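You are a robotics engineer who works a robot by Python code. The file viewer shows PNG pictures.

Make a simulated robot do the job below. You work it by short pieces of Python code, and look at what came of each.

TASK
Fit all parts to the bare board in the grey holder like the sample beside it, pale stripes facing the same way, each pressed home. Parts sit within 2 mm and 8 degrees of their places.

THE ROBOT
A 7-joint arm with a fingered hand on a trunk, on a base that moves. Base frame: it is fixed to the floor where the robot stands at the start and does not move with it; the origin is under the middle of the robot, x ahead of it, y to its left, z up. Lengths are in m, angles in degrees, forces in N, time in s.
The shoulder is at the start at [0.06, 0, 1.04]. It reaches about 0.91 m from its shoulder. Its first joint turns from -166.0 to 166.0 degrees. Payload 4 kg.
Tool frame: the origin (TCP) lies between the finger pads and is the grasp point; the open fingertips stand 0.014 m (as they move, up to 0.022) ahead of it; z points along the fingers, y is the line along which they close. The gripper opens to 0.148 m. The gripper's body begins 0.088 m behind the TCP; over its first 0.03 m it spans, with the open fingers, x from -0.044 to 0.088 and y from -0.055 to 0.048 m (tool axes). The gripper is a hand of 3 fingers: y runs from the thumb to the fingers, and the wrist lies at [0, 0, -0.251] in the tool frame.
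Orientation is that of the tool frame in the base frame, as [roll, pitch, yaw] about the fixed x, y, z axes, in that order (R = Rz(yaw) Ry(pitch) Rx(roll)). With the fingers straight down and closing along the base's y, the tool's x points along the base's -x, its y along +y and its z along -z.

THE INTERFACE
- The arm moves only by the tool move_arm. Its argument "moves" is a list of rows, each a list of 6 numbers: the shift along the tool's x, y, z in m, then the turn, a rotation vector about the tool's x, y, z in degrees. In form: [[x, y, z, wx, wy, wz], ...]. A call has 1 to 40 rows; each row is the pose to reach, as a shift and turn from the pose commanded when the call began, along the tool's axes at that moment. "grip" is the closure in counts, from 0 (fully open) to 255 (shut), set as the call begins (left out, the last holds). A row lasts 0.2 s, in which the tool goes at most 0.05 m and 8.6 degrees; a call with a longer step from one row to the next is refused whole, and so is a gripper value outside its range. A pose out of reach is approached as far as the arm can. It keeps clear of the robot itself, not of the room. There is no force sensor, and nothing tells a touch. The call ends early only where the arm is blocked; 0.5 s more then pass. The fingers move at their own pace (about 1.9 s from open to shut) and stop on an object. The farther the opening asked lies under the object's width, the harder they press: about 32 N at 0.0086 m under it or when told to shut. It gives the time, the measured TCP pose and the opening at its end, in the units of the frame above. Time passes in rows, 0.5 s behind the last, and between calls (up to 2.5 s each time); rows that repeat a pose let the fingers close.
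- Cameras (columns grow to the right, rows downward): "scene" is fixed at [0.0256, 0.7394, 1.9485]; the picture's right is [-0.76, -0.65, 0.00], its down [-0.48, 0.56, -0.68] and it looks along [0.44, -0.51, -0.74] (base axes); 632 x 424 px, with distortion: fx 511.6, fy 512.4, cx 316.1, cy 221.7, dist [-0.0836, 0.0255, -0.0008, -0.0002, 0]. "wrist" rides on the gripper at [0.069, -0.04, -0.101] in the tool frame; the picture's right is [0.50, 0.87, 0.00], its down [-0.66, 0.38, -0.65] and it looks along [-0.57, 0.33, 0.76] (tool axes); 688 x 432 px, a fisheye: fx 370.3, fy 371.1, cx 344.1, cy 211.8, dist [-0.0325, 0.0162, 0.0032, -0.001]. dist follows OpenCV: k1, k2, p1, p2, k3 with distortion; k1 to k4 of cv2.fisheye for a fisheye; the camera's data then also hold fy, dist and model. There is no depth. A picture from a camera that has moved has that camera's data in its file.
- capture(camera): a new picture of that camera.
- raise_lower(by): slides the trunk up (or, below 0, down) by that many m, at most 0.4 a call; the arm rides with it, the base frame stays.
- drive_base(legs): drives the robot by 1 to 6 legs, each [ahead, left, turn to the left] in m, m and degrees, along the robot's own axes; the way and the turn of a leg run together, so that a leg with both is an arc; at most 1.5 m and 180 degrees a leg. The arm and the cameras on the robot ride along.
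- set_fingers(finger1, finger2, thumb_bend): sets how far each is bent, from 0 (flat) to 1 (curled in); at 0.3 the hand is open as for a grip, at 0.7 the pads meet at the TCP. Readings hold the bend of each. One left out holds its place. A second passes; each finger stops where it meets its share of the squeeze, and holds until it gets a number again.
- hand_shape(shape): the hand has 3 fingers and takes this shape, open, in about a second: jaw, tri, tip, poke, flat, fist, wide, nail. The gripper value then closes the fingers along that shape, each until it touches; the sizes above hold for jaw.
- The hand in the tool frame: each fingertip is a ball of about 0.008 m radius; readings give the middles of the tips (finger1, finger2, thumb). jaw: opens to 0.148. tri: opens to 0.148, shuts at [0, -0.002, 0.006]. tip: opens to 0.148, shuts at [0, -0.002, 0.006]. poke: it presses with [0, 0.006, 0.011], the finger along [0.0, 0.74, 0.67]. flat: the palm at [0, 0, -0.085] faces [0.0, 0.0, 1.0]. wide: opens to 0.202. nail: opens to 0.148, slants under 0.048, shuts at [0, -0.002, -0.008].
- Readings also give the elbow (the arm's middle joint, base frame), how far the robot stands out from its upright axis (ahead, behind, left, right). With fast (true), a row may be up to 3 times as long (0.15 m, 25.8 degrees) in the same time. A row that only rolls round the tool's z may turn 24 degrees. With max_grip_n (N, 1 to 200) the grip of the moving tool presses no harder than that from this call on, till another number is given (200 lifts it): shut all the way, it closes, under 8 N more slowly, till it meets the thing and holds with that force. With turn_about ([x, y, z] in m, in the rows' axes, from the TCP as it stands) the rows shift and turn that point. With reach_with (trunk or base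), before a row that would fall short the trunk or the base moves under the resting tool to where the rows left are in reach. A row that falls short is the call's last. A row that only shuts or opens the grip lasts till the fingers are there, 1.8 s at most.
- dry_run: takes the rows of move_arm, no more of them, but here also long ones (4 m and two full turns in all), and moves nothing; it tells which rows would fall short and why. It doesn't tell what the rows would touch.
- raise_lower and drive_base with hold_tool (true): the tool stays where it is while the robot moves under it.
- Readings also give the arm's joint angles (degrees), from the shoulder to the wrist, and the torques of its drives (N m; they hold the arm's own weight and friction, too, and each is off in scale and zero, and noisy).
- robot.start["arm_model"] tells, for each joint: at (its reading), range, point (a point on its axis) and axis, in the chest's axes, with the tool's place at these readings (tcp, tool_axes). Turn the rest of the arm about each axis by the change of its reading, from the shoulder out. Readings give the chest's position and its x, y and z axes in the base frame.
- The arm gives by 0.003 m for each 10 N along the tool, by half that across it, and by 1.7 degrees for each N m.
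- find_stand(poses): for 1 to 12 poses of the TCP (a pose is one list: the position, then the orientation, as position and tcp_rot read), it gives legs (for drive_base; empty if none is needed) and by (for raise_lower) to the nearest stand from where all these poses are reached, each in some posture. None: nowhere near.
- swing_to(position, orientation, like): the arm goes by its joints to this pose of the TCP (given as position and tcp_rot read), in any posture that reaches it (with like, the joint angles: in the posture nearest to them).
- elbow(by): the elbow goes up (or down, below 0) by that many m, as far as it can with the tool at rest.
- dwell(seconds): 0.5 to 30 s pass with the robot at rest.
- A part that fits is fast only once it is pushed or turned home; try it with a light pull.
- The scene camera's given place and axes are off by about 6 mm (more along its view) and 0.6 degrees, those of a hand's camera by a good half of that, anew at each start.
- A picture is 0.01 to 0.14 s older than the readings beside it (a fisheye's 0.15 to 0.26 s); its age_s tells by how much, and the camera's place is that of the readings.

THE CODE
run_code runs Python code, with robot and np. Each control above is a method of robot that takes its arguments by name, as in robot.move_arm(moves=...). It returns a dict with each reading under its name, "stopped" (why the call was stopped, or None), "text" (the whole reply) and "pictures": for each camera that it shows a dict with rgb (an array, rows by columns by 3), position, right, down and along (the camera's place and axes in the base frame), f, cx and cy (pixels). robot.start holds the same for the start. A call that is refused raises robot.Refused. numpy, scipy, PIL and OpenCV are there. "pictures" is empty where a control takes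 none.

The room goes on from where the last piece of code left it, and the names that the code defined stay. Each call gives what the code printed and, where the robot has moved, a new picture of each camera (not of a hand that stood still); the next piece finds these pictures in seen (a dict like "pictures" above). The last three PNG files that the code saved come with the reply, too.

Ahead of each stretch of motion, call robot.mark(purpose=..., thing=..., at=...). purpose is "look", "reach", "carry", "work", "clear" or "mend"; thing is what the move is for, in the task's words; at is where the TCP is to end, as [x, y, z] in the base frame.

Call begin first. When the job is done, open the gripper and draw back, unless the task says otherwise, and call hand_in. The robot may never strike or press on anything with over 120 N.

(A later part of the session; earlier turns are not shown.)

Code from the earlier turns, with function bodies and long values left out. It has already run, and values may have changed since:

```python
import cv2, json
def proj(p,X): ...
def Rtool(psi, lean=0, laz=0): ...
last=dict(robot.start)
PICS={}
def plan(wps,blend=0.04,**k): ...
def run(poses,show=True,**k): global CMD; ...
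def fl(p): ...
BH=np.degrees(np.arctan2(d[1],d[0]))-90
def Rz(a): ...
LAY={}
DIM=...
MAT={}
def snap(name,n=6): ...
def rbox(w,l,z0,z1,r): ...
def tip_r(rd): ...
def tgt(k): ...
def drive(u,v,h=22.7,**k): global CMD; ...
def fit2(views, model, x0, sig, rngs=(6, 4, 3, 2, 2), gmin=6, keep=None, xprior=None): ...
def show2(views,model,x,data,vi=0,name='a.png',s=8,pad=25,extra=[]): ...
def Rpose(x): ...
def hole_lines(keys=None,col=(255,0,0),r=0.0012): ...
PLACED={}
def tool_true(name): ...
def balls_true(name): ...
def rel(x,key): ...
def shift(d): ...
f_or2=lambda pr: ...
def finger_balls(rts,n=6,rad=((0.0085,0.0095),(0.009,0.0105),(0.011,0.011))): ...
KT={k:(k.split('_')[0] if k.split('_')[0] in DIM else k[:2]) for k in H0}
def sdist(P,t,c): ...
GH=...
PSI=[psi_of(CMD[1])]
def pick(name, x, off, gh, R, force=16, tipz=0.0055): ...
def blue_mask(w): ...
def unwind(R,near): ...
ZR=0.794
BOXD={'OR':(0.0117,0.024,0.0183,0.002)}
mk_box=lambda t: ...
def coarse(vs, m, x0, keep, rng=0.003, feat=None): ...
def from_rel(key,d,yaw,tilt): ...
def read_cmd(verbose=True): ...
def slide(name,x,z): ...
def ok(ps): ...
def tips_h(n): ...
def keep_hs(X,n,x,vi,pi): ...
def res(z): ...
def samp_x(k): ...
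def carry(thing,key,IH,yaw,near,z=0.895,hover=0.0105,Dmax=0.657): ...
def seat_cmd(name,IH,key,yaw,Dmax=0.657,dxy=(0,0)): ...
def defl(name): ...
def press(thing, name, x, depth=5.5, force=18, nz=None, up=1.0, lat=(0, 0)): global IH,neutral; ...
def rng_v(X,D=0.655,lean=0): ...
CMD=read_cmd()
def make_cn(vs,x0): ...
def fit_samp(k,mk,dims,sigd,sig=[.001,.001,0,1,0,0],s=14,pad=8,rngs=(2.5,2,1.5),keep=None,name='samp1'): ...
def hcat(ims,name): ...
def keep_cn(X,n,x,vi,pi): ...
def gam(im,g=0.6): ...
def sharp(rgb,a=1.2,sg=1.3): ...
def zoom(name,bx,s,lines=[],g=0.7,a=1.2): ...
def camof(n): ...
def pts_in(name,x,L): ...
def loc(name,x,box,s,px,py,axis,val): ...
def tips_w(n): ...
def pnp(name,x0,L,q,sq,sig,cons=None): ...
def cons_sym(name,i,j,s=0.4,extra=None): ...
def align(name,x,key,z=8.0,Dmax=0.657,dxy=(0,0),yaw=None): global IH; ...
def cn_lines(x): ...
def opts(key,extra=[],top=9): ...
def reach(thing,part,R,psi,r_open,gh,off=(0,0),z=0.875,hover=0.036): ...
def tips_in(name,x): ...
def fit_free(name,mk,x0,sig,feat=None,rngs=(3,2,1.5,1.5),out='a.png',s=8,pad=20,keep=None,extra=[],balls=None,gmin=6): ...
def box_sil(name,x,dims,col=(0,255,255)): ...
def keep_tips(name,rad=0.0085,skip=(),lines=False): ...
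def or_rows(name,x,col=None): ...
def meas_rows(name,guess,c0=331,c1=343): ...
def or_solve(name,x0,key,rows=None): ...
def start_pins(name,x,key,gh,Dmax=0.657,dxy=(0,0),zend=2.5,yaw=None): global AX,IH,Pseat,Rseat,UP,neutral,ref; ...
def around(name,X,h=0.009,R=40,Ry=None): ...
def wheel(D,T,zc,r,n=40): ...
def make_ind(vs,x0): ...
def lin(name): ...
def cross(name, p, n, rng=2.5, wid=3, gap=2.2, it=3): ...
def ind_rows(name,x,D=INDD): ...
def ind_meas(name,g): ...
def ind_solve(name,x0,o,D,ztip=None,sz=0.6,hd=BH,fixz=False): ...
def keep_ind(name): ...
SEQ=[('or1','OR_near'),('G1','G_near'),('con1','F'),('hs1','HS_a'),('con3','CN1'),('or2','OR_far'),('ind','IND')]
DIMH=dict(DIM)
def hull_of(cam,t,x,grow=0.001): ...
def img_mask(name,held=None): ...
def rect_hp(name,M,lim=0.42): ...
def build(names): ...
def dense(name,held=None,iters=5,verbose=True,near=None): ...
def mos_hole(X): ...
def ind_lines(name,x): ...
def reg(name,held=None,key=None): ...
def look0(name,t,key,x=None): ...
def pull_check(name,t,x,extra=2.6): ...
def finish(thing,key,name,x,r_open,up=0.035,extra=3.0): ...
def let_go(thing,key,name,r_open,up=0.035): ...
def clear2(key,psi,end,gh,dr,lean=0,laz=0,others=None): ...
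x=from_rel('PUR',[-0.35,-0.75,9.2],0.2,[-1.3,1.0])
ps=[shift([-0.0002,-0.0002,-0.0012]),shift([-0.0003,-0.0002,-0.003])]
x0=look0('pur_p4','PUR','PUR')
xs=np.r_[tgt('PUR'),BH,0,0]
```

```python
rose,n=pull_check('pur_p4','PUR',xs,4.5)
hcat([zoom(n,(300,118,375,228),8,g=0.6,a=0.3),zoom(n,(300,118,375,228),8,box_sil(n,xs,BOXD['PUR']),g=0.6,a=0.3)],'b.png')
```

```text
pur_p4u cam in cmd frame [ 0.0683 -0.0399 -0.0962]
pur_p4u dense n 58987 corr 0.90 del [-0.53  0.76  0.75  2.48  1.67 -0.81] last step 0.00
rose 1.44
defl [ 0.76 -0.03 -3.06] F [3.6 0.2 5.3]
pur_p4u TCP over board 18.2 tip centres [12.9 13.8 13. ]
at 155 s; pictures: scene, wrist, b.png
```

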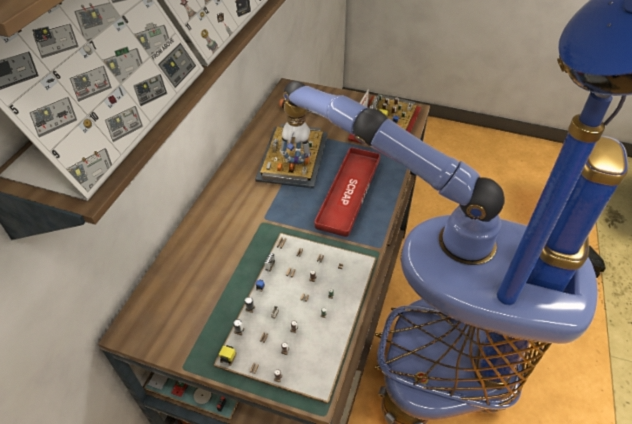

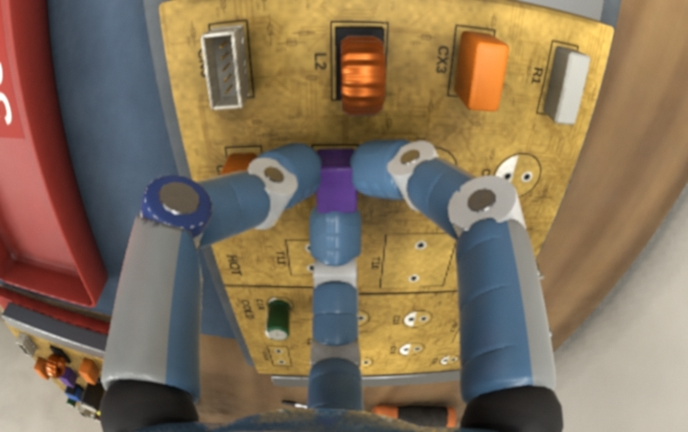

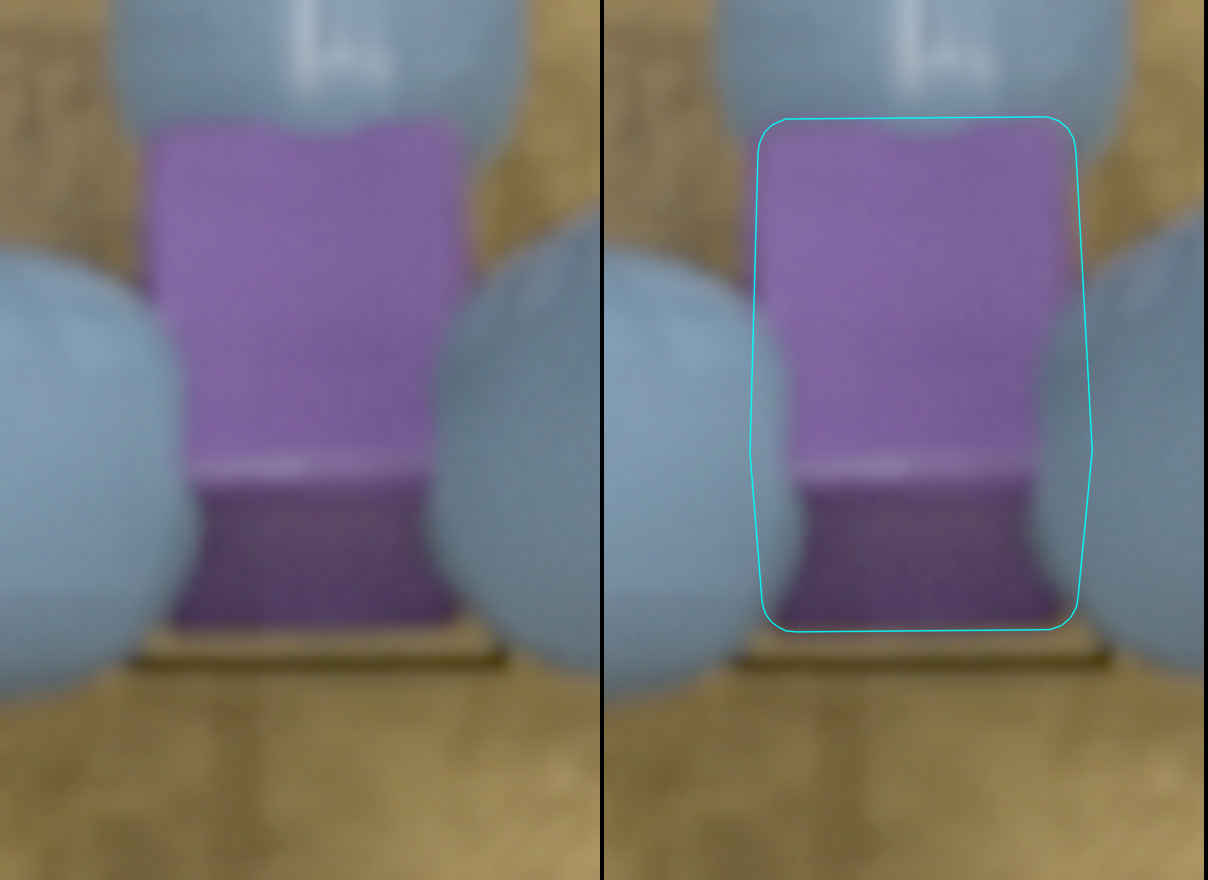

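```python
n=let_go('purple block','PUR','pur',0.0185,0.030)
for m_ in('ind_p','or2_p2','or2_p4','or1_p8'): dense(m_,verbose=False)
xt=np.r_[tgt('OR_near'),BH,0,0]; xf=np.r_[tgt('OR_far'),BH,0,0]
hcat([zoom(m_,around(m_,xt,R=33,Ry=42),6,box_sil(m_,xt,BOXD['OR']),g=0.8,a=0) for m_ in('or1_r','G1_p','G1_r','hs1_r')],'a.png')
hcat([zoom(m_,around(m_,xf,R=36,Ry=48),6,box_sil(m_,xf,BOXD['OR']),g=0.8,a=0) for m_ in('or2_r','ind_r','pur_p','pur_p4')],'b.png')
```

```text
t 156.2 pos [0.9407, -0.2124, 0.8605] rot [179.7, -1.7, 91.4] gap 0.0197 stopped None 
  q [9.1, 66.7, -39.4, 43.2, 38.2, 78.7, -14.5] base [0.2462, -0.2472, 22.6] chest [0.2487, -0.2464, 1.0409]
pur_r cam in cmd frame [ 0.0693 -0.0388 -0.0994]
pur_r dense n 65851 corr 0.91 del [-1.15  0.59  0.01  1.66  2.95 -0.46] last step 0.01
at 156 s; pictures: scene, wrist, a.png, b.png
```

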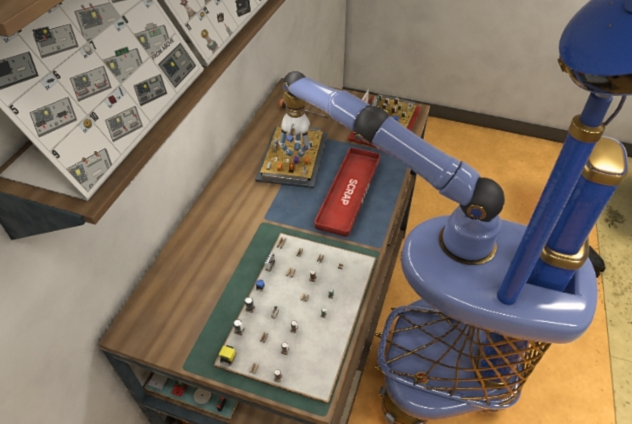

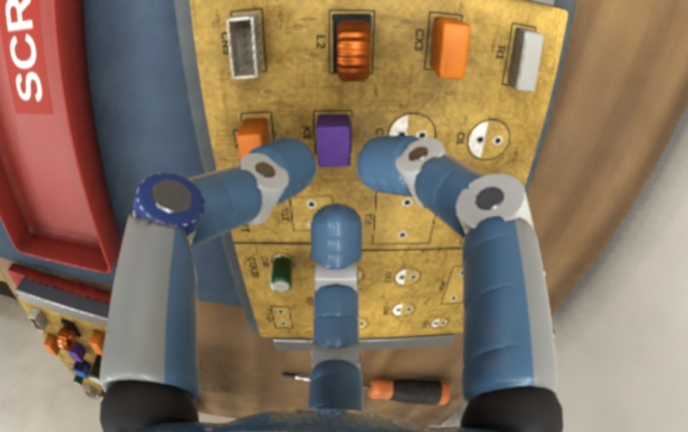

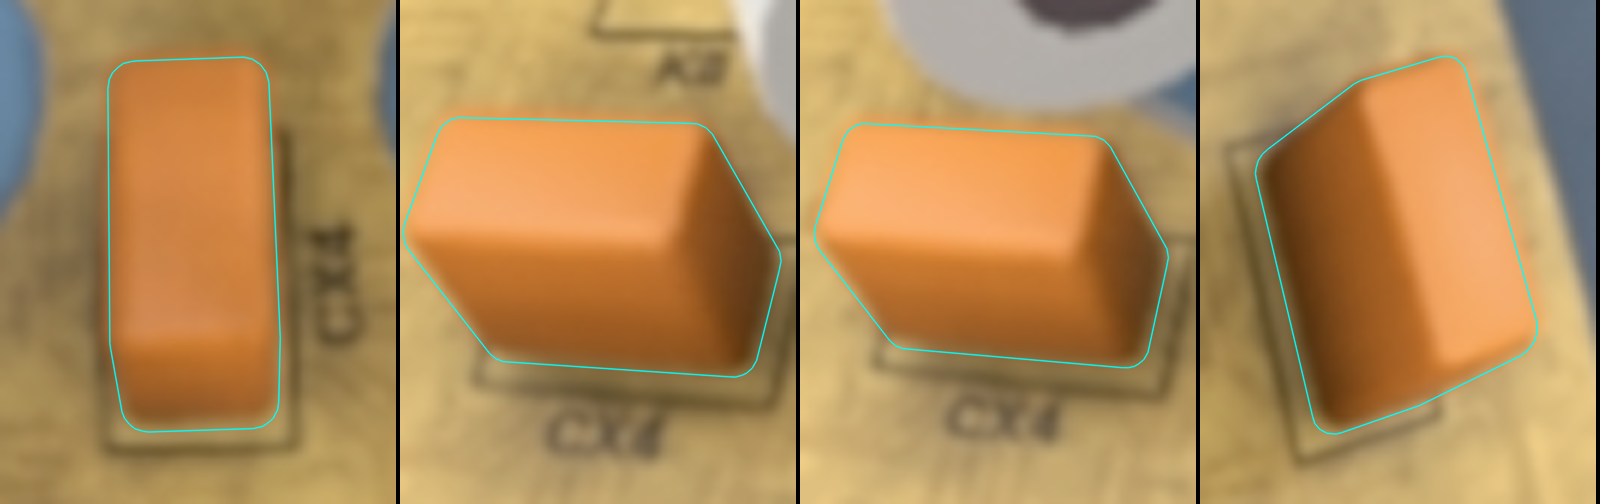

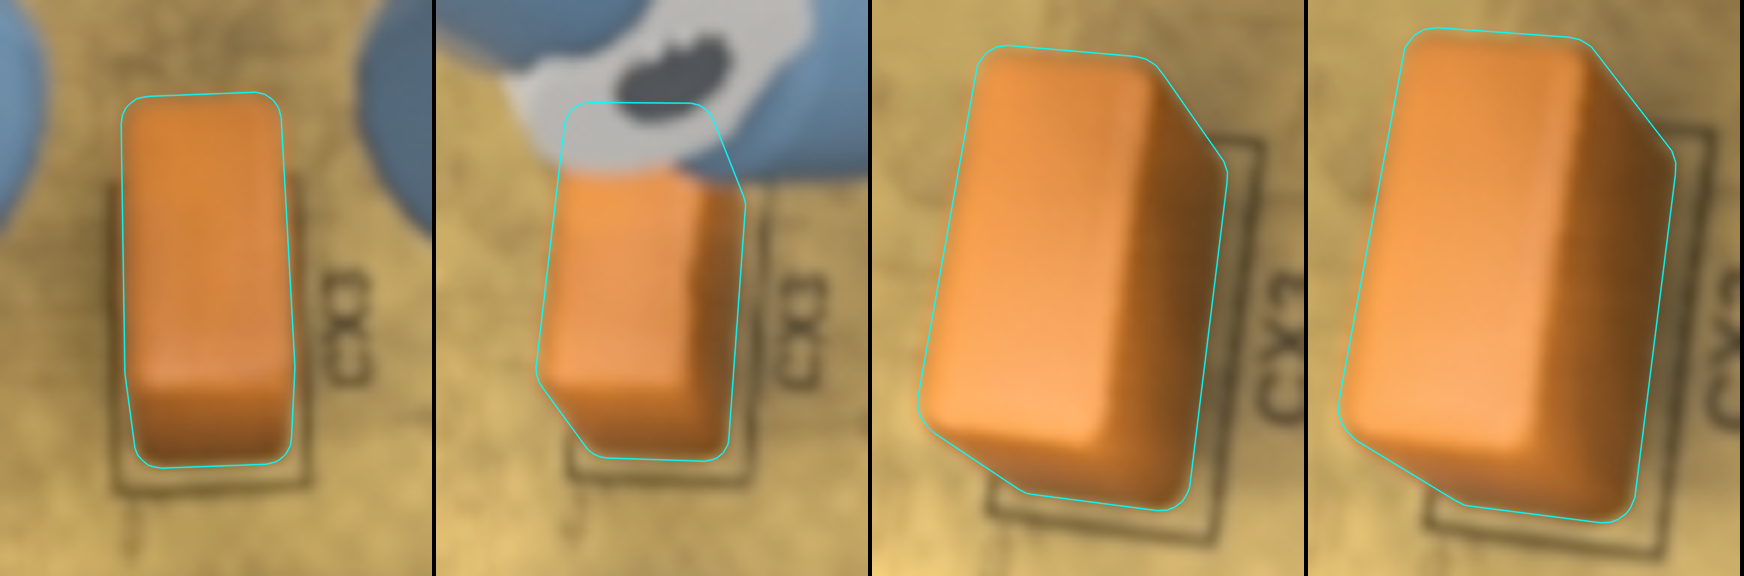

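```python
def multi2(key,names,mk,feat=None,zmin=0.012,out='a.png',sig=[.001,.001,.002,1,0.5,0.5]):
    t,x0=PLACED[key]; vs=[(PICS[n],camof(n),balls_true(n),feat) for n in names]; m=mk(vs,x0); ms=[cv2.dilate(blue_mask(v[0]).astype(np.uint8),np.ones((7,7),np.uint8)) for v in vs]
    def keep(X,n,x,vi,pi):
        i=np.clip(np.round(proj(vs[vi][1],X)).astype(int),0,[687,431]); return (pi==0)&((X[:,2]-x[2])>zmin)&(ms[vi][i[:,1],i[:,0]]==0)
    x,sd,data,e=fit2(vs,m,x0,sig,rngs=(3,2,1.5),keep=keep,gmin=4); print(key,rel(x,key),'sd',(sd[:3]*1e3).round(2),'e %.2f'%e)
    if out: hcat([show2(vs,m,x,data,vi=i,name=None,s=4,pad=8) for i in range(len(vs))],out)
    return x
multi2('OR_near',['or1_r','G1_p','G1_r','hs1_r','hs1_p'],mk_box('OR'),feat=f_or2)
multi2('OR_far',['or2_r','pur_p','pur_p4','pur_r','ind_p3'],mk_box('OR'),feat=f_or2,out='b.png')
print(PICS['con1_t']['read']['fingertips'],tips_h('con1_t'))
```

```text
OR_near off mm [-1.36  0.24  0.61] yaw 0.1 tilt [2.  5.5] sd [0.2  0.12 0.05] e 0.27
OR_far off mm [-0.14  0.59 -0.18] yaw 0.1 tilt [ 0.2 -0. ] sd [0.15 0.11 0.15] e 0.21
con1_t TCP over board 27.6 tip centres [22.2 22.6 22.8]
[[0.0059, 0.0046, 0.006], [-0.0048, 0.0045, 0.0052], [0.0, -0.0043, 0.0045]] None
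at 156 s; pictures: a.png, b.png
```

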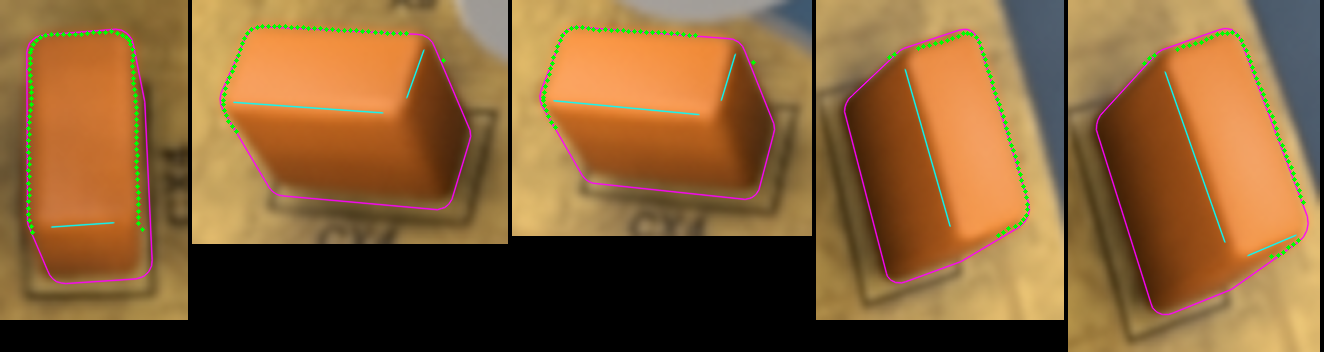

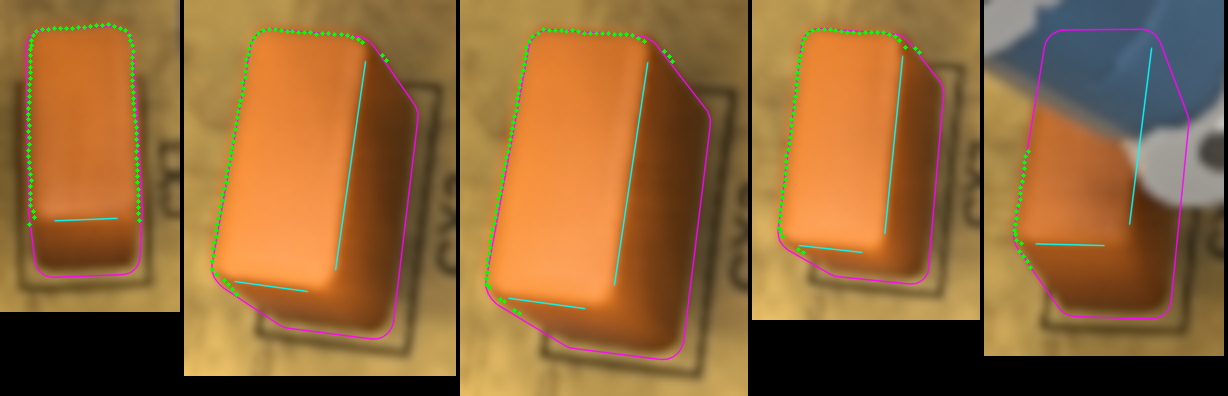

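```python
off=CMD[0]-tool_true('pur_r')[0]; off[2]=0.001; R=CMD[1].copy(); T=tgt('OR_near')+off-R[:,2]*[1,1,0]*0.012
robot.mark(purpose='work',thing='orange block',at=fl(tgt('OR_near')+[0,0,0.0347]))
ps=plan([(T+[0,0,0.050],R),(T+[0,0,0.041],R)],blend=0.006,step=0.016,first=0.6,lastf=0.5)+[(T+[0,0,z*1e-3],R) for z in(37.5,34.5,31.5,29,27.8,27.6,27.5)]
ok(ps); ref=dict(last); neutral=-off; run(ps,grip=255,max_grip_n=18)
n='pur_rt'; snap(n); reg(n,None,'OR_near'); defl(n); print(last['fingertips'])
hcat([zoom(n,(295,105,380,225),7,box_sil(n,xt,BOXD['OR']),g=0.7,a=0)],'a.png')
```

```text
t 158.5 pos [0.9088, -0.2318, 0.8422] rot [179.5, -1.8, 91.5] gap 0.0001 stopped None 
  q [6.2, 60.7, -38.8, 60.6, 37.7, 69.5, -21.4] base [0.2462, -0.2472, 22.6] chest [0.2457, -0.2448, 1.0405]
pur_rt cam in cmd frame [ 0.0687 -0.042  -0.1068]
pur_rt dense n 49110 corr 0.95 del [ 1.22 -0.09  0.84  1.08  0.45 -1.03] last step 0.00
defl [-0.35  0.94  6.51] F [ -1.7  -3.5 -18.4]
pur_rt TCP over board 34.0 tip centres [28.3 27.9 28.9]
[[0.0049, 0.0045, 0.0059], [-0.0064, 0.0035, 0.0059], [0.0, -0.0052, 0.0051]]
at 159 s; pictures: scene, wrist, a.png
```

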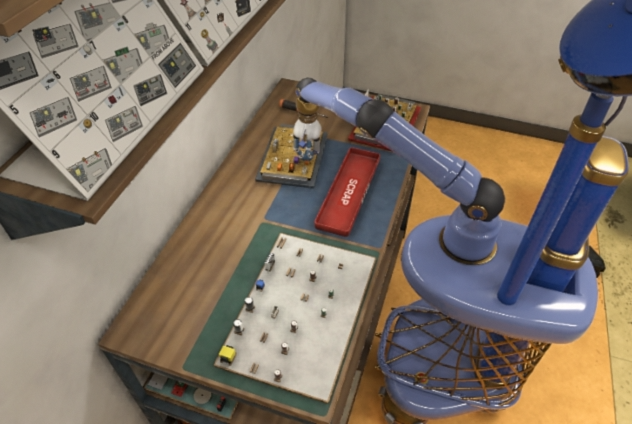

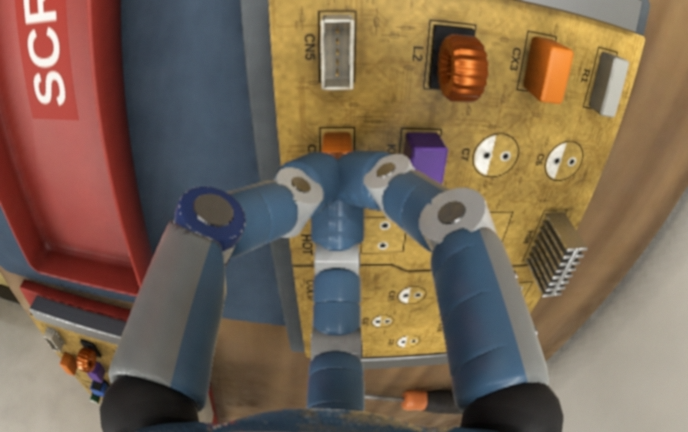

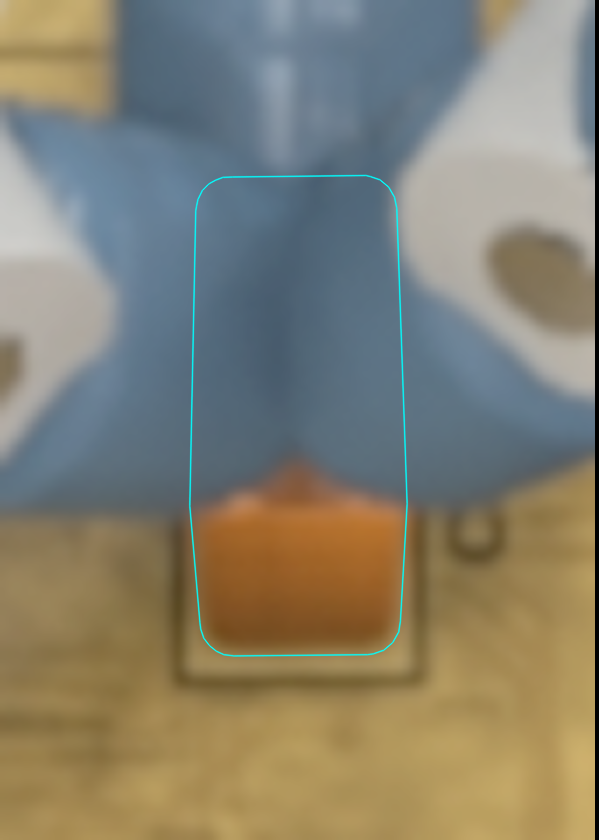

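```python
hcat([zoom('or2_h',(435,80,545,185),6,g=0.55,a=0.4),zoom('or2_g',(455,120,575,245),5,g=0.55,a=0.4),zoom('samp1',around('samp1',samp_x('YEL'),0.012,32),9,g=0.6,a=0.4)],'a.png')
hcat([zoom(m_,around(m_,np.r_[MAT['blue'][:2],ZR],0.008,R_),s_,g=0.55,a=0.4) for m_,R_,s_ in(('pur_h',36,7),('pur_g',42,6),('con3_h',34,7))]+[zoom('samp1',around('samp1',samp_x('BLUE'),0.008,22),9,g=0.6,a=0.4)],'b.png')
```

```text
at 159 s; pictures: a.png, b.png
```

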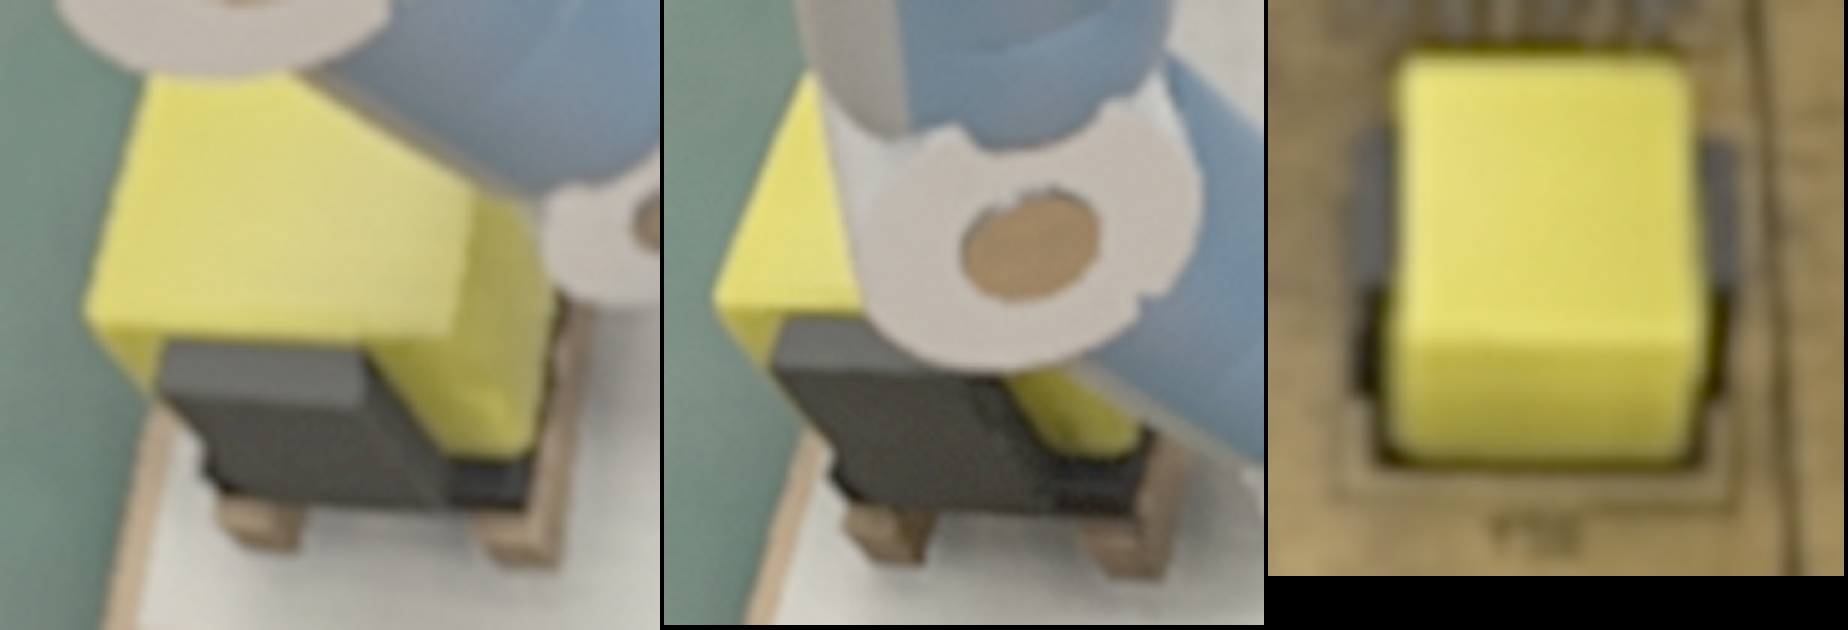

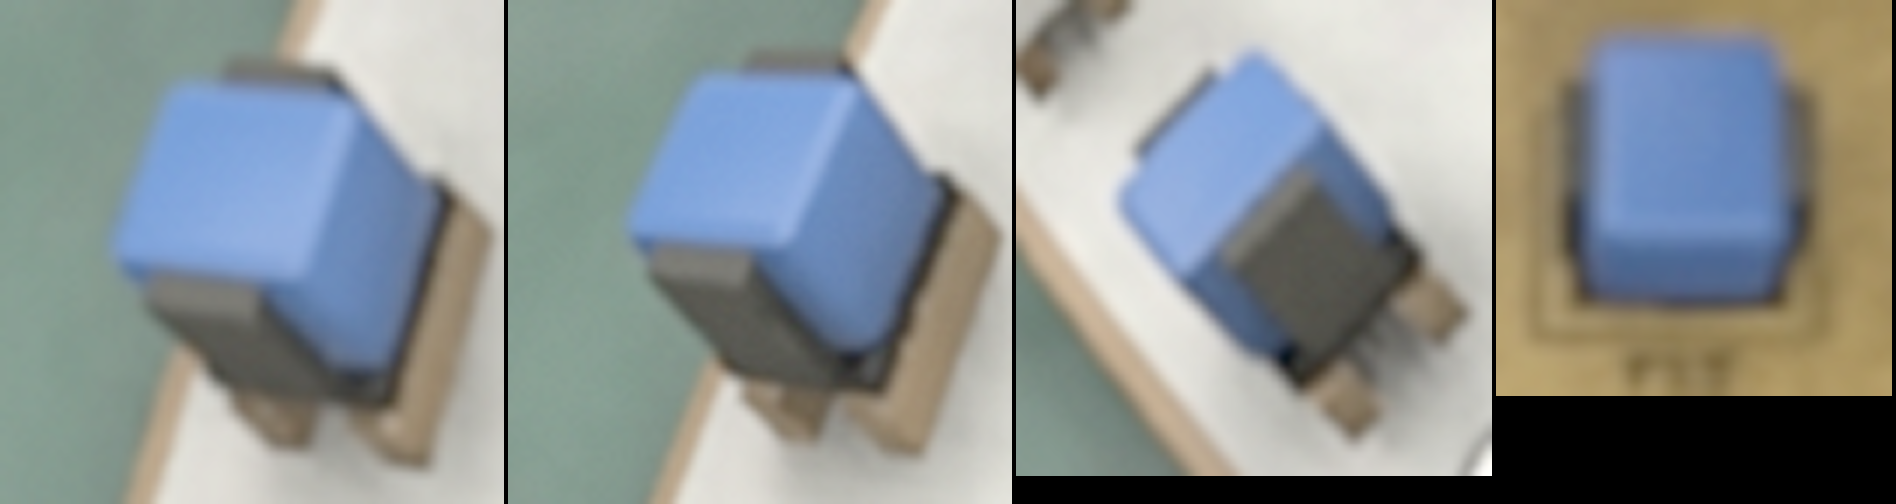

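```python
TRD={'BLUE':(0.020,0.016,0.018,0.011,0.022,0.017,0.020,0.019),'YEL':(0.032,0.026,0.027,0.0175,0.036,0.026,0.032,0.031)} # body w,l,h; core w,l,h; plate w,l
def tr_pieces(d):
    bw,bl,bh,cw_,cl,ch,pw,pl=d; return [rbox(bw,bl,0.0025,bh,0.0017),rbox(cw_,cl,0.001,ch,0.0004),rbox(pw,pl,0,0.0025,0.0003)]
def mk_tr(t):
    def mk(vs,x0):
        R0=Rpose(x0); cps=[R0.T@(v[1]['position']-np.array(x0[:3])) for v in vs]
        def m(x,vi):
            d=x[6:14] if len(x)>6 else TRD[t]; R=Rpose(x); bw,bl,bh,cw_,cl,ch,pw,pl=d; c=cps[vi]; L=[]; k=0.0005
            for s in(-1,1):
                if s*c[0]>0.03: L.append(np.array([[s*(bw/2-k),-bl/2+.002,bh-k],[s*(bw/2-k),bl/2-.002,bh-k]]))
                if s*c[1]>0.03:
                    L.append(np.array([[-cw_/2+.001,s*cl/2,ch],[cw_/2-.001,s*cl/2,ch]])); L.append(np.array([[-cw_/2+.001,s*bl/2,ch],[cw_/2-.001,s*bl/2,ch]]))
            return [p@R.T+x[:3] for p in tr_pieces(d)],[q@R.T+x[:3] for q in L]
        return m
    return mk
ims=[]
for t,part,ns in(('BLUE','blue',('pur_h','pur_g','con3_h')),('YEL','yel',('or2_h',))):
    for m_ in ns:
        vs=[(PICS[m_],camof(m_),balls_true(m_),None)]; x0=np.r_[MAT[part][:2]+[0.002,0.001],0.7935,22,0,0,TRD[t]]; m=mk_tr(t)(vs,x0); x0=coarse(vs,m,x0,lambda X,*a:np.ones(len(X),bool),0.005)
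        x,sd,data,e=fit2(vs,m,x0,[.003,.003,0,2,0,0,.0005,.001,.001,.001,.0005,.001,.0005,.001],rngs=(4,3,2,1.5)); print(m_,x[:4],(x[6:]*1e3).round(1),round(e,2)); ims.append(show2(vs,m,x,data,name=None,s=5,pad=6))
hcat(ims,'a.png')
def clear3(key,psi,rs,off,gh,lean=0,laz=0,others=None):
    b=finger_balls(rs); P=(b[:,:3]-[0,0,0.005])@Rtool(psi,lean,laz).T+np.r_[LAY[key]+off,gh]
    D={o:round(float((sdist(P,KT[o],LAY[o])-b[:,3]).min())*1e3,1) for o in (others or PLACED) if o!=key}; return {o:v for o,v in D.items() if v<12}
for gh in(0.021,0.024):
    for lean in(0,5,10):
        print(gh,lean,'f2R',[clear3('YEL',-120,[0.0246+d,0.0183+d,0.0246+d],np.array([0,-0.005]),gh,lean,0) for d in(0,0.003)],'f1R',[clear3('YEL',-240,[0.0183+d,0.0246+d,0.0246+d],np.array([0,-0.005]),gh,lean,0) for d in(0,0.003)])
print('f2near',clear3('YEL',-210,[0.030,0.015,0.030],np.array([-0.010,0]),0.021))
```

```text
pur_h [ 0.6753  0.225   0.7935 22.1422] [19.5 14.7 17.1 11.  21.5 16.4 18.5 19.5] 0.09
pur_g [ 0.6762  0.2243  0.7935 21.9233] [19.6 14.6 17.5 11.1 21.6 16.8 18.  19.6] 0.09
con3_h [ 0.676   0.2275  0.7935 22.1732] [19.7 13.7 18.3 10.9 21.7 16.8 17.9 19.6] 0.06
or2_h [ 0.5857  0.4308  0.7935 22.1012] [31.2 25.8 27.6 17.  36.2 27.8 33.4 30.4] 0.11
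0.021 0 f2R [{'HS_a': -4.3}, {'HS_a': -5.0}] f1R [{'HS_a': 2.2}, {'HS_a': 0.2}]
0.021 5 f2R [{'HS_a': -1.1}, {'HS_a': -2.4}] f1R [{'HS_a': 4.6}, {'HS_a': 2.4}]
0.021 10 f2R [{'HS_a': 1.6}, {'HS_a': 0.5}] f1R [{'HS_a': 6.4}, {'HS_a': 4.4}]
0.024 0 f2R [{'HS_a': -1.7}, {'HS_a': -3.2}] f1R [{'HS_a': 3.8}, {'HS_a': 1.6}]
0.024 5 f2R [{'HS_a': 0.9}, {'HS_a': -0.3}] f1R [{'HS_a': 5.7}, {'HS_a': 3.7}]
0.024 10 f2R [{'HS_a': 3.7}, {'HS_a': 2.1}] f1R [{'HS_a': 7.4}, {'HS_a': 5.2}]
f2near {}
at 159 s; pictures: a.png
```

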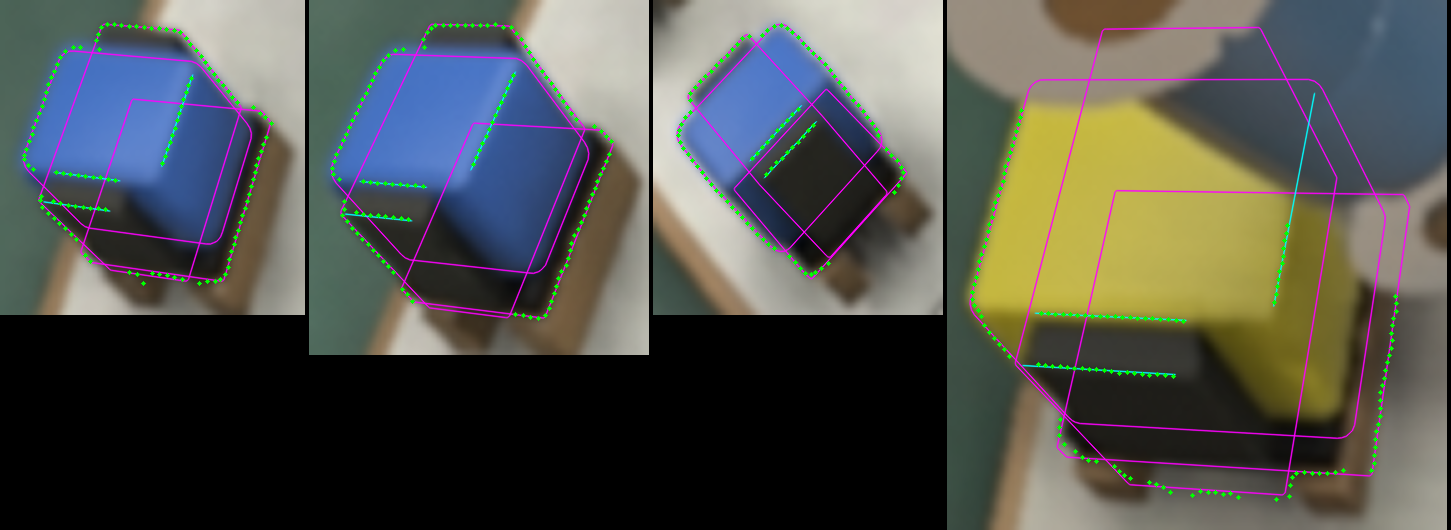

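```python
TRD['YEL']=(0.0315,0.0255,0.028,0.0175,0.036,0.027,0.031,0.032); TRD['BLUE']=(0.0196,0.0146,0.0176,0.011,0.0217,0.0168,0.0185,0.0196)
DIM['YEL']=DIMH['YEL']=('b',0.032,0.036,0.028); DIM['BLUE']=DIMH['BLUE']=('b',0.020,0.022,0.0178); SEQ.append(('yel','YEL')); GH['YEL']=0.024
P=CMD[0].copy(); P[2]=0.868; robot.mark(purpose='clear',thing='orange block',at=fl(P))
run(plan([(P,CMD[1])],step=0.02,first=0.6,lastf=0.5),show=False)
m_='pur_r2'; snap(m_); reg(m_,None,'OR_near')
MAT['yel'][:2]=[0.5857,0.4308]; R=Rtool(22-210); off=-0.009*np.array([np.cos(np.radians(22)),np.sin(np.radians(22))])
robot.mark(purpose='reach',thing='yellow transformer',at=fl(np.r_[MAT['yel'][:2]+off,ZR+0.03]))
drive(0.133,-0.238); CMD=read_cmd(); PSI[0]=unwind(CMD[1],PSI[0])
w=reach('yellow transformer','yel',R,22-210,0.035,GH['YEL'],off,z=0.876,hover=0.030)
x=fit_free('yel_h',mk_tr('YEL'),np.r_[MAT['yel'][:2],0.7935,22,0,0],[.003,.003,0,3,0,0],rngs=(8,5,3,2),balls=balls_true('yel_h'),s=7)
hcat([zoom(m_,around(m_,xt,R=36,Ry=48),7,box_sil(m_,xt,BOXD['OR']),g=0.8,a=0) for m_ in('pur_r','pur_r2')],'b.png')
```

```text
pur_r2 cam in cmd frame [ 0.0682 -0.0391 -0.0991]
pur_r2 dense n 50136 corr 0.95 del [-0.98  0.06 -0.19  1.02  0.34 -0.24] last step 0.00
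t 160.9 pos [0.8746, -0.1542, 0.8681] rot [179.8, -1.6, 91.3] gap 0.0001 stopped None 
  q [6.4, 59.0, -39.2, 59.1, 36.4, 72.5, -20.4] base [0.2122, -0.1674, 22.6] chest [0.2137, -0.1672, 1.0392]
base uv [ 0.1326 -0.2367  1.0392] 22.682453395442394 [0.665, 0.291, 0.335, 0.304]
cmd [ 0.8749 -0.1554  0.8676] res 0.0004 vs CMD mm [ 1.1  -0.11 -0.41] [ 0.01 -0.18  0.19]
t 164.8 pos [0.5771, 0.4272, 0.8541] rot [179.7, 0.0, -8.1] gap 0.0526 stopped None 
  q [-51.9, 74.6, -53.7, 32.4, 51.0, 85.5, 147.1] base [0.2123, -0.1677, 22.6] chest [0.2136, -0.1675, 1.041]
yel_h cam in cmd frame [ 0.0687 -0.041  -0.1005]
yel_h [ 0.5882  0.4304  0.7935 22.2337  0.      0.    ] sd [0.04 0.05 0.  ] [0.3 0.  0. ] e 0.37 in tool [10.2 -4.4 59.9]
tips in part [[6.3, -27.7, 54.0], [-46.0, 1.7, 53.9], [7.2, 31.6, 53.3]]
at 165 s; pictures: scene, wrist, a.png, b.png
```

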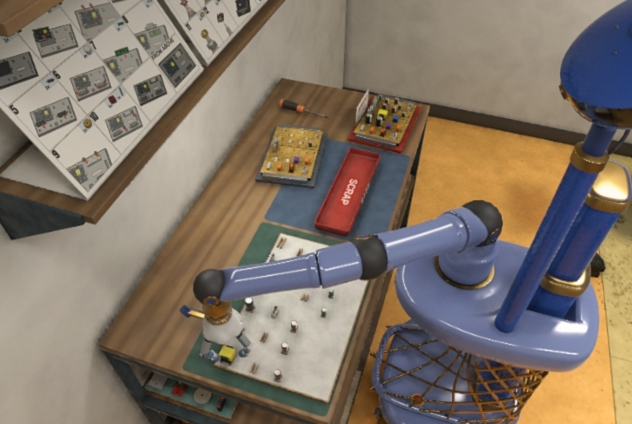

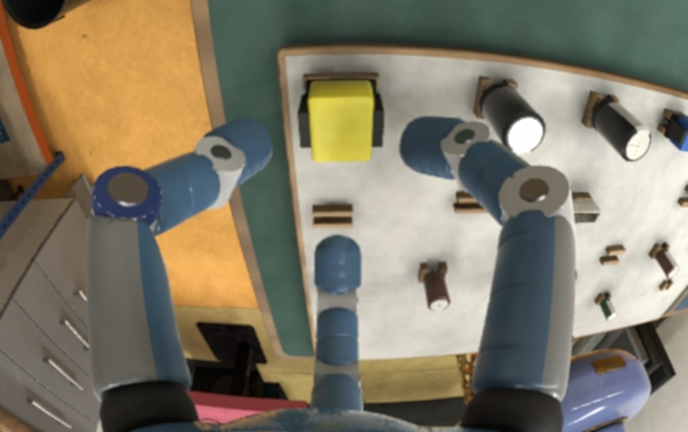

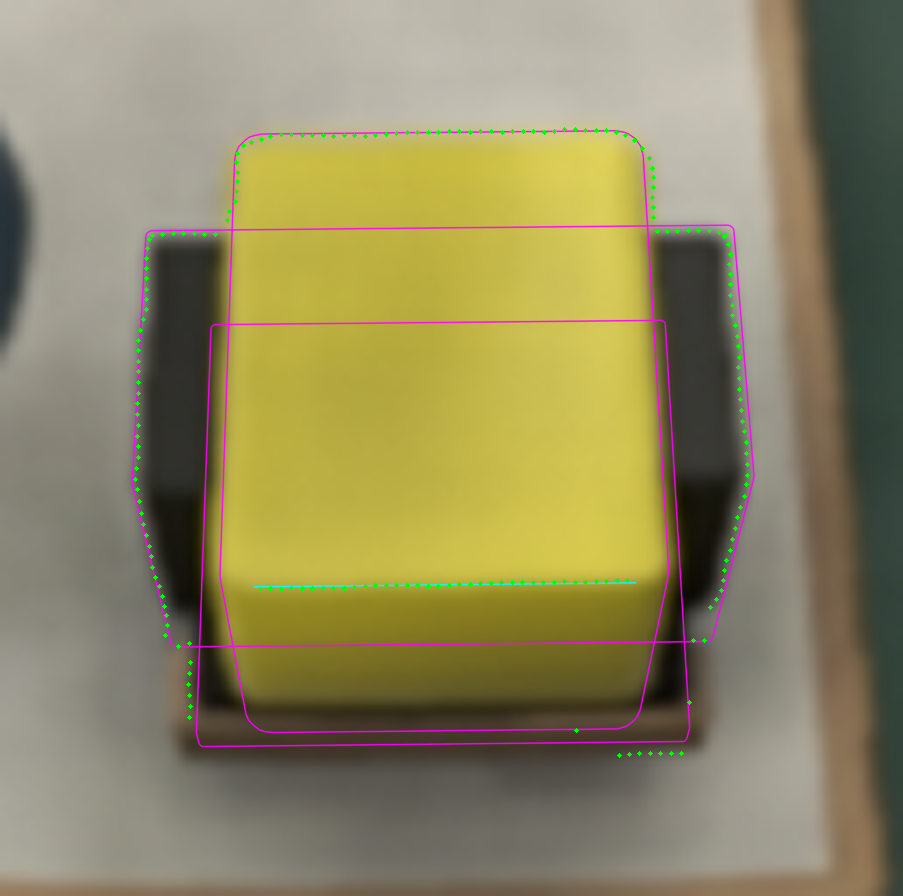

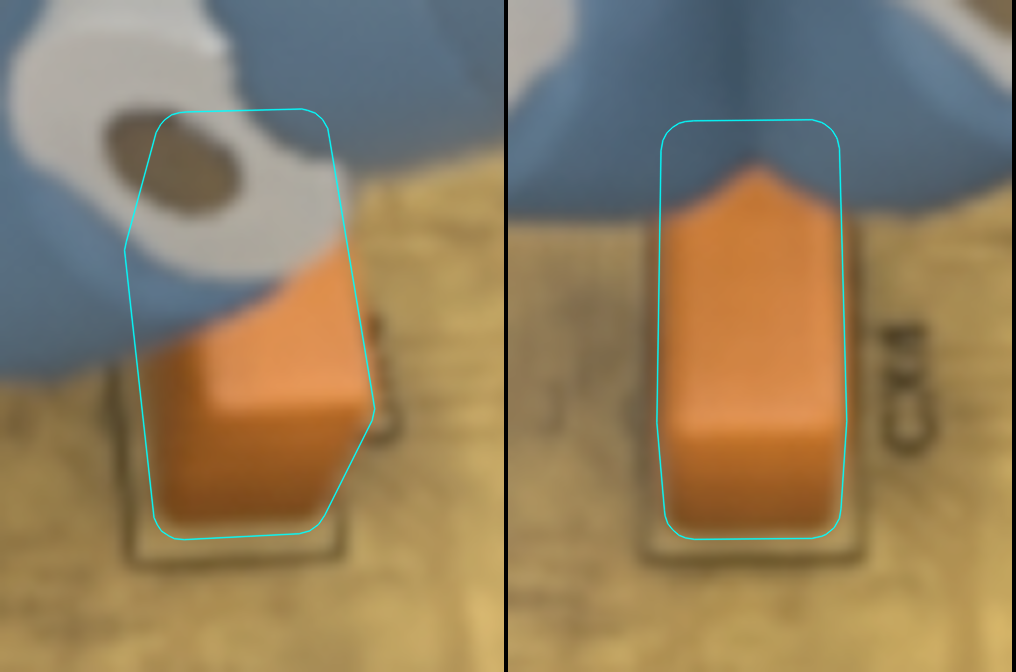

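```python
def tr_pieces(d):
    bw,bl,bh,cw_,cl,ch,pw,pl,zb=d; return [rbox(bw,bl,zb,bh,0.0017),rbox(cw_,cl,zb,ch,0.0004),rbox(pw,pl,0,zb,0.0003)]
def mk_tr(t):
    def mk(vs,x0):
        R0=Rpose(x0); cps=[R0.T@(v[1]['position']-np.array(x0[:3])) for v in vs]
        def m(x,vi):
            d=x[6:15] if len(x)>6 else TRD[t]; R=Rpose(x); bw,bl,bh,cw_,cl,ch,pw,pl,zb=d; c=cps[vi]; L=[]; k=0.0005
            for s in(-1,1):
                if s*c[0]>0.03:
                    L.append(np.array([[s*(bw/2-k),-bl/2+.002,bh-k],[s*(bw/2-k),bl/2-.002,bh-k]]))
                    L.append(np.array([[s*(bw/2-.0002),-bl/2+.002,zb+.0009],[s*(bw/2-.0002),bl/2-.002,zb+.0009]]))
                    L+=[np.array([[s*cw_/2,u*(bl/2+.0015),ch],[s*cw_/2,u*(cl/2-.0007),ch]]) for u in(-1,1) if abs(c[1])<0.03]
                if s*c[1]>0.03:
                    L.append(np.array([[-cw_/2+.001,s*cl/2,ch],[cw_/2-.001,s*cl/2,ch]])); L.append(np.array([[-cw_/2+.001,s*bl/2,ch],[cw_/2-.001,s*bl/2,ch]]))
            return [p@R.T+x[:3] for p in tr_pieces(d)],[q@R.T+x[:3] for q in L]
        return m
    return mk
d0=(0.0315,0.0255,0.0262,0.0175,0.036,0.0255,0.0288,0.0324,0.003); sd_=[.0005,.001,.002,.0007,.0005,.002,.0007,.001,.001]
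x0=np.r_[slide('yel_h',x+[0,0,0.028,0,0,0],0.7935+0.0262)[:2],0.7935,22.2,0,0,d0]
x=fit_free('yel_h',mk_tr('YEL'),x0,[.002,.002,0,2,0,0]+sd_,rngs=(4,3,2,1.5),balls=balls_true('yel_h'),s=7); print((x[6:]*1e3).round(1))
x2=fit_free('or2_h',mk_tr('YEL'),x,[.002,.002,0,2,0,0]+[s_*0.5 for s_ in sd_],rngs=(5,4,3,2,1.5),balls=balls_true('or2_h'),s=6,out='b.png'); print((x2[6:]*1e3).round(1))
```

```text
yel_h [ 0.5872  0.4299  0.7935 22.2998  0.      0.      0.0319  0.0259  0.0259  0.0176  0.0361  0.0245  0.0288  0.0325  0.0059] sd [0.26 0.1  0.  ] [0.2 0.  0. ] e 0.14 in tool [ 9.2 -3.8 59.9]
tips in part [[7.4, -27.7, 54.0], [-44.8, 1.8, 53.9], [8.4, 31.7, 53.3]]
[31.9 25.9 25.9 17.6 36.1 24.5 28.8 32.5  5.9]
or2_h [ 0.5869  0.4303  0.7935 22.2008  0.      0.      0.0316  0.0258  0.026   0.0175  0.0362  0.0259  0.0287  0.0324  0.0057] sd [0.15 0.16 0.  ] [0.3 0.  0. ] e 0.11 in tool [36.6 60.6 57.7]
tips in part [[-53.4, 9.2, 50.2], [-71.6, -21.4, 49.1], [-91.6, 9.7, 49.2]]
[31.6 25.8 26.  17.5 36.2 25.9 28.7 32.4  5.7]
at 165 s; pictures: a.png, b.png
```

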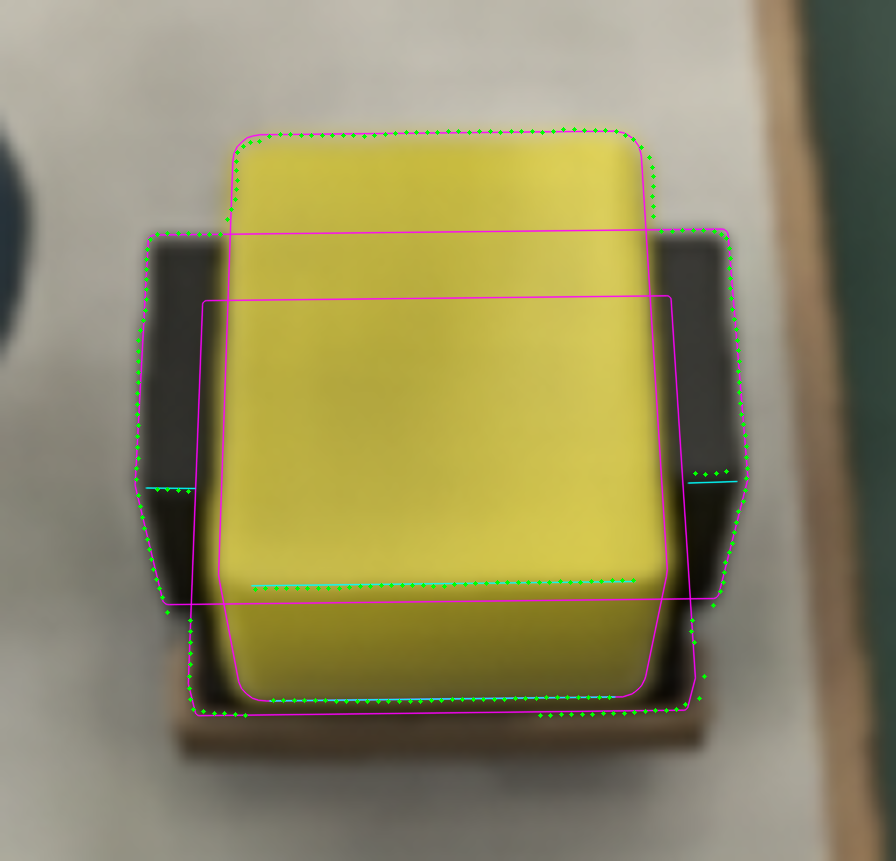

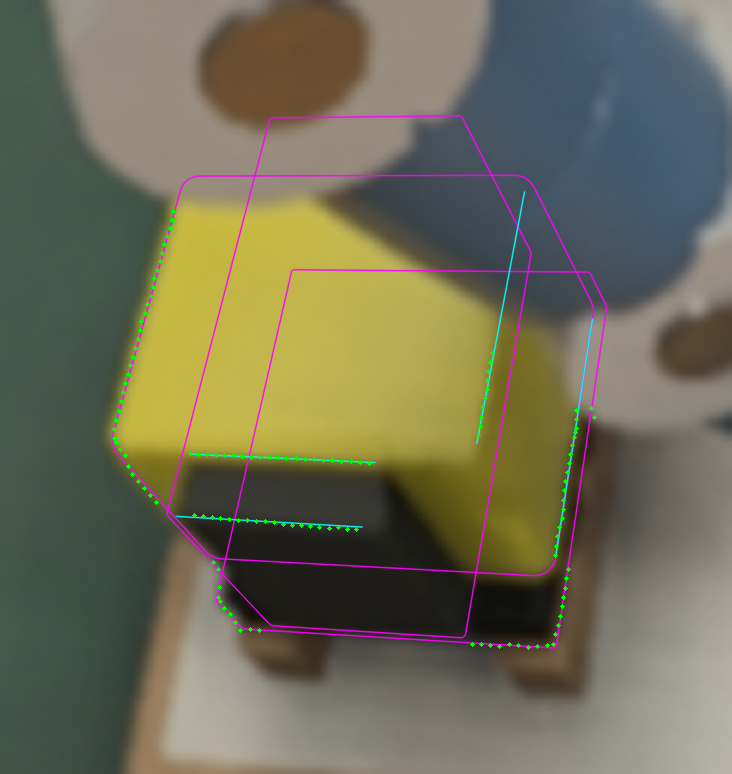

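```python
TRD['YEL']=(0.0319,0.0259,0.026,0.0176,0.0361,0.0248,0.0288,0.0324,0.0057); DIM['YEL']=DIMH['YEL']=('b',0.032,0.036,0.026); GH['YEL']=0.022
x=x[:6]; R=Rtool(x[3]-210); off=-0.009*np.array([np.cos(np.radians(x[3])),np.sin(np.radians(x[3]))])
pick('yel_h',x,off,GH['YEL'],R,force=14); print(last['bend'],tip_r(last))
xg=fit_free('yel_g',mk_tr('YEL'),x,[.002,.002,.002,2,0,0],rngs=(4,3,2,1.5),out='b.png',s=5,balls=balls_true('yel_g'))
b_=balls_true('yel_c'); b_[:,3]-=0.001
xc=fit_free('yel_c',mk_tr('YEL'),xg,[.002,.002,.002,4,3,3],rngs=(6,4,3,2,1.5),out='a.png',s=6,balls=b_)
```

```text
correction mm [  1.3  -1.3 -32.5]
yel_g cam in cmd frame [ 0.0685 -0.0401 -0.1   ]
t 167.0 pos [0.5785, 0.4253, 0.8217] rot [179.8, 0.1, -7.7] gap 0.0342 stopped None 
  q [-52.6, 76.3, -52.6, 35.4, 51.2, 81.6, 145.3] base [0.2123, -0.1677, 22.6] chest [0.2137, -0.1675, 1.0409]
yel_c cam in cmd frame [ 0.0685 -0.0399 -0.1004]
[[0.0263, 0.0152, 0.0067], [-0.0176, 0.0092, 0.0064], [-0.0003, -0.0278, 0.0064]]
[0.58, 0.63, 0.6] [0.030376468119530736, 0.01984204710660612, 0.0278]
yel_g [ 0.587   0.4288  0.7925 22.3069  0.      0.    ] sd [0.05 0.03 0.09] [0.1 0.  0. ] e 0.12 in tool [ 8.  -4.6 28. ]
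tips in part [[8.2, -29.1, 22.0], [-44.3, -0.1, 22.0], [8.6, 30.2, 21.3]]
yel_c [ 0.5865  0.4272  0.7939 21.5394  0.1174 -0.1033] sd [0.08 0.08 0.12] [0.2 0.2 0.1] e 0.22 in tool [ 7.6 -3.2 27. ]
tips in part [[7.5, -25.1, 20.4], [-27.9, 1.6, 20.7], [5.2, 25.4, 20.4]]
at 167 s; pictures: scene, wrist, b.png, a.png
```

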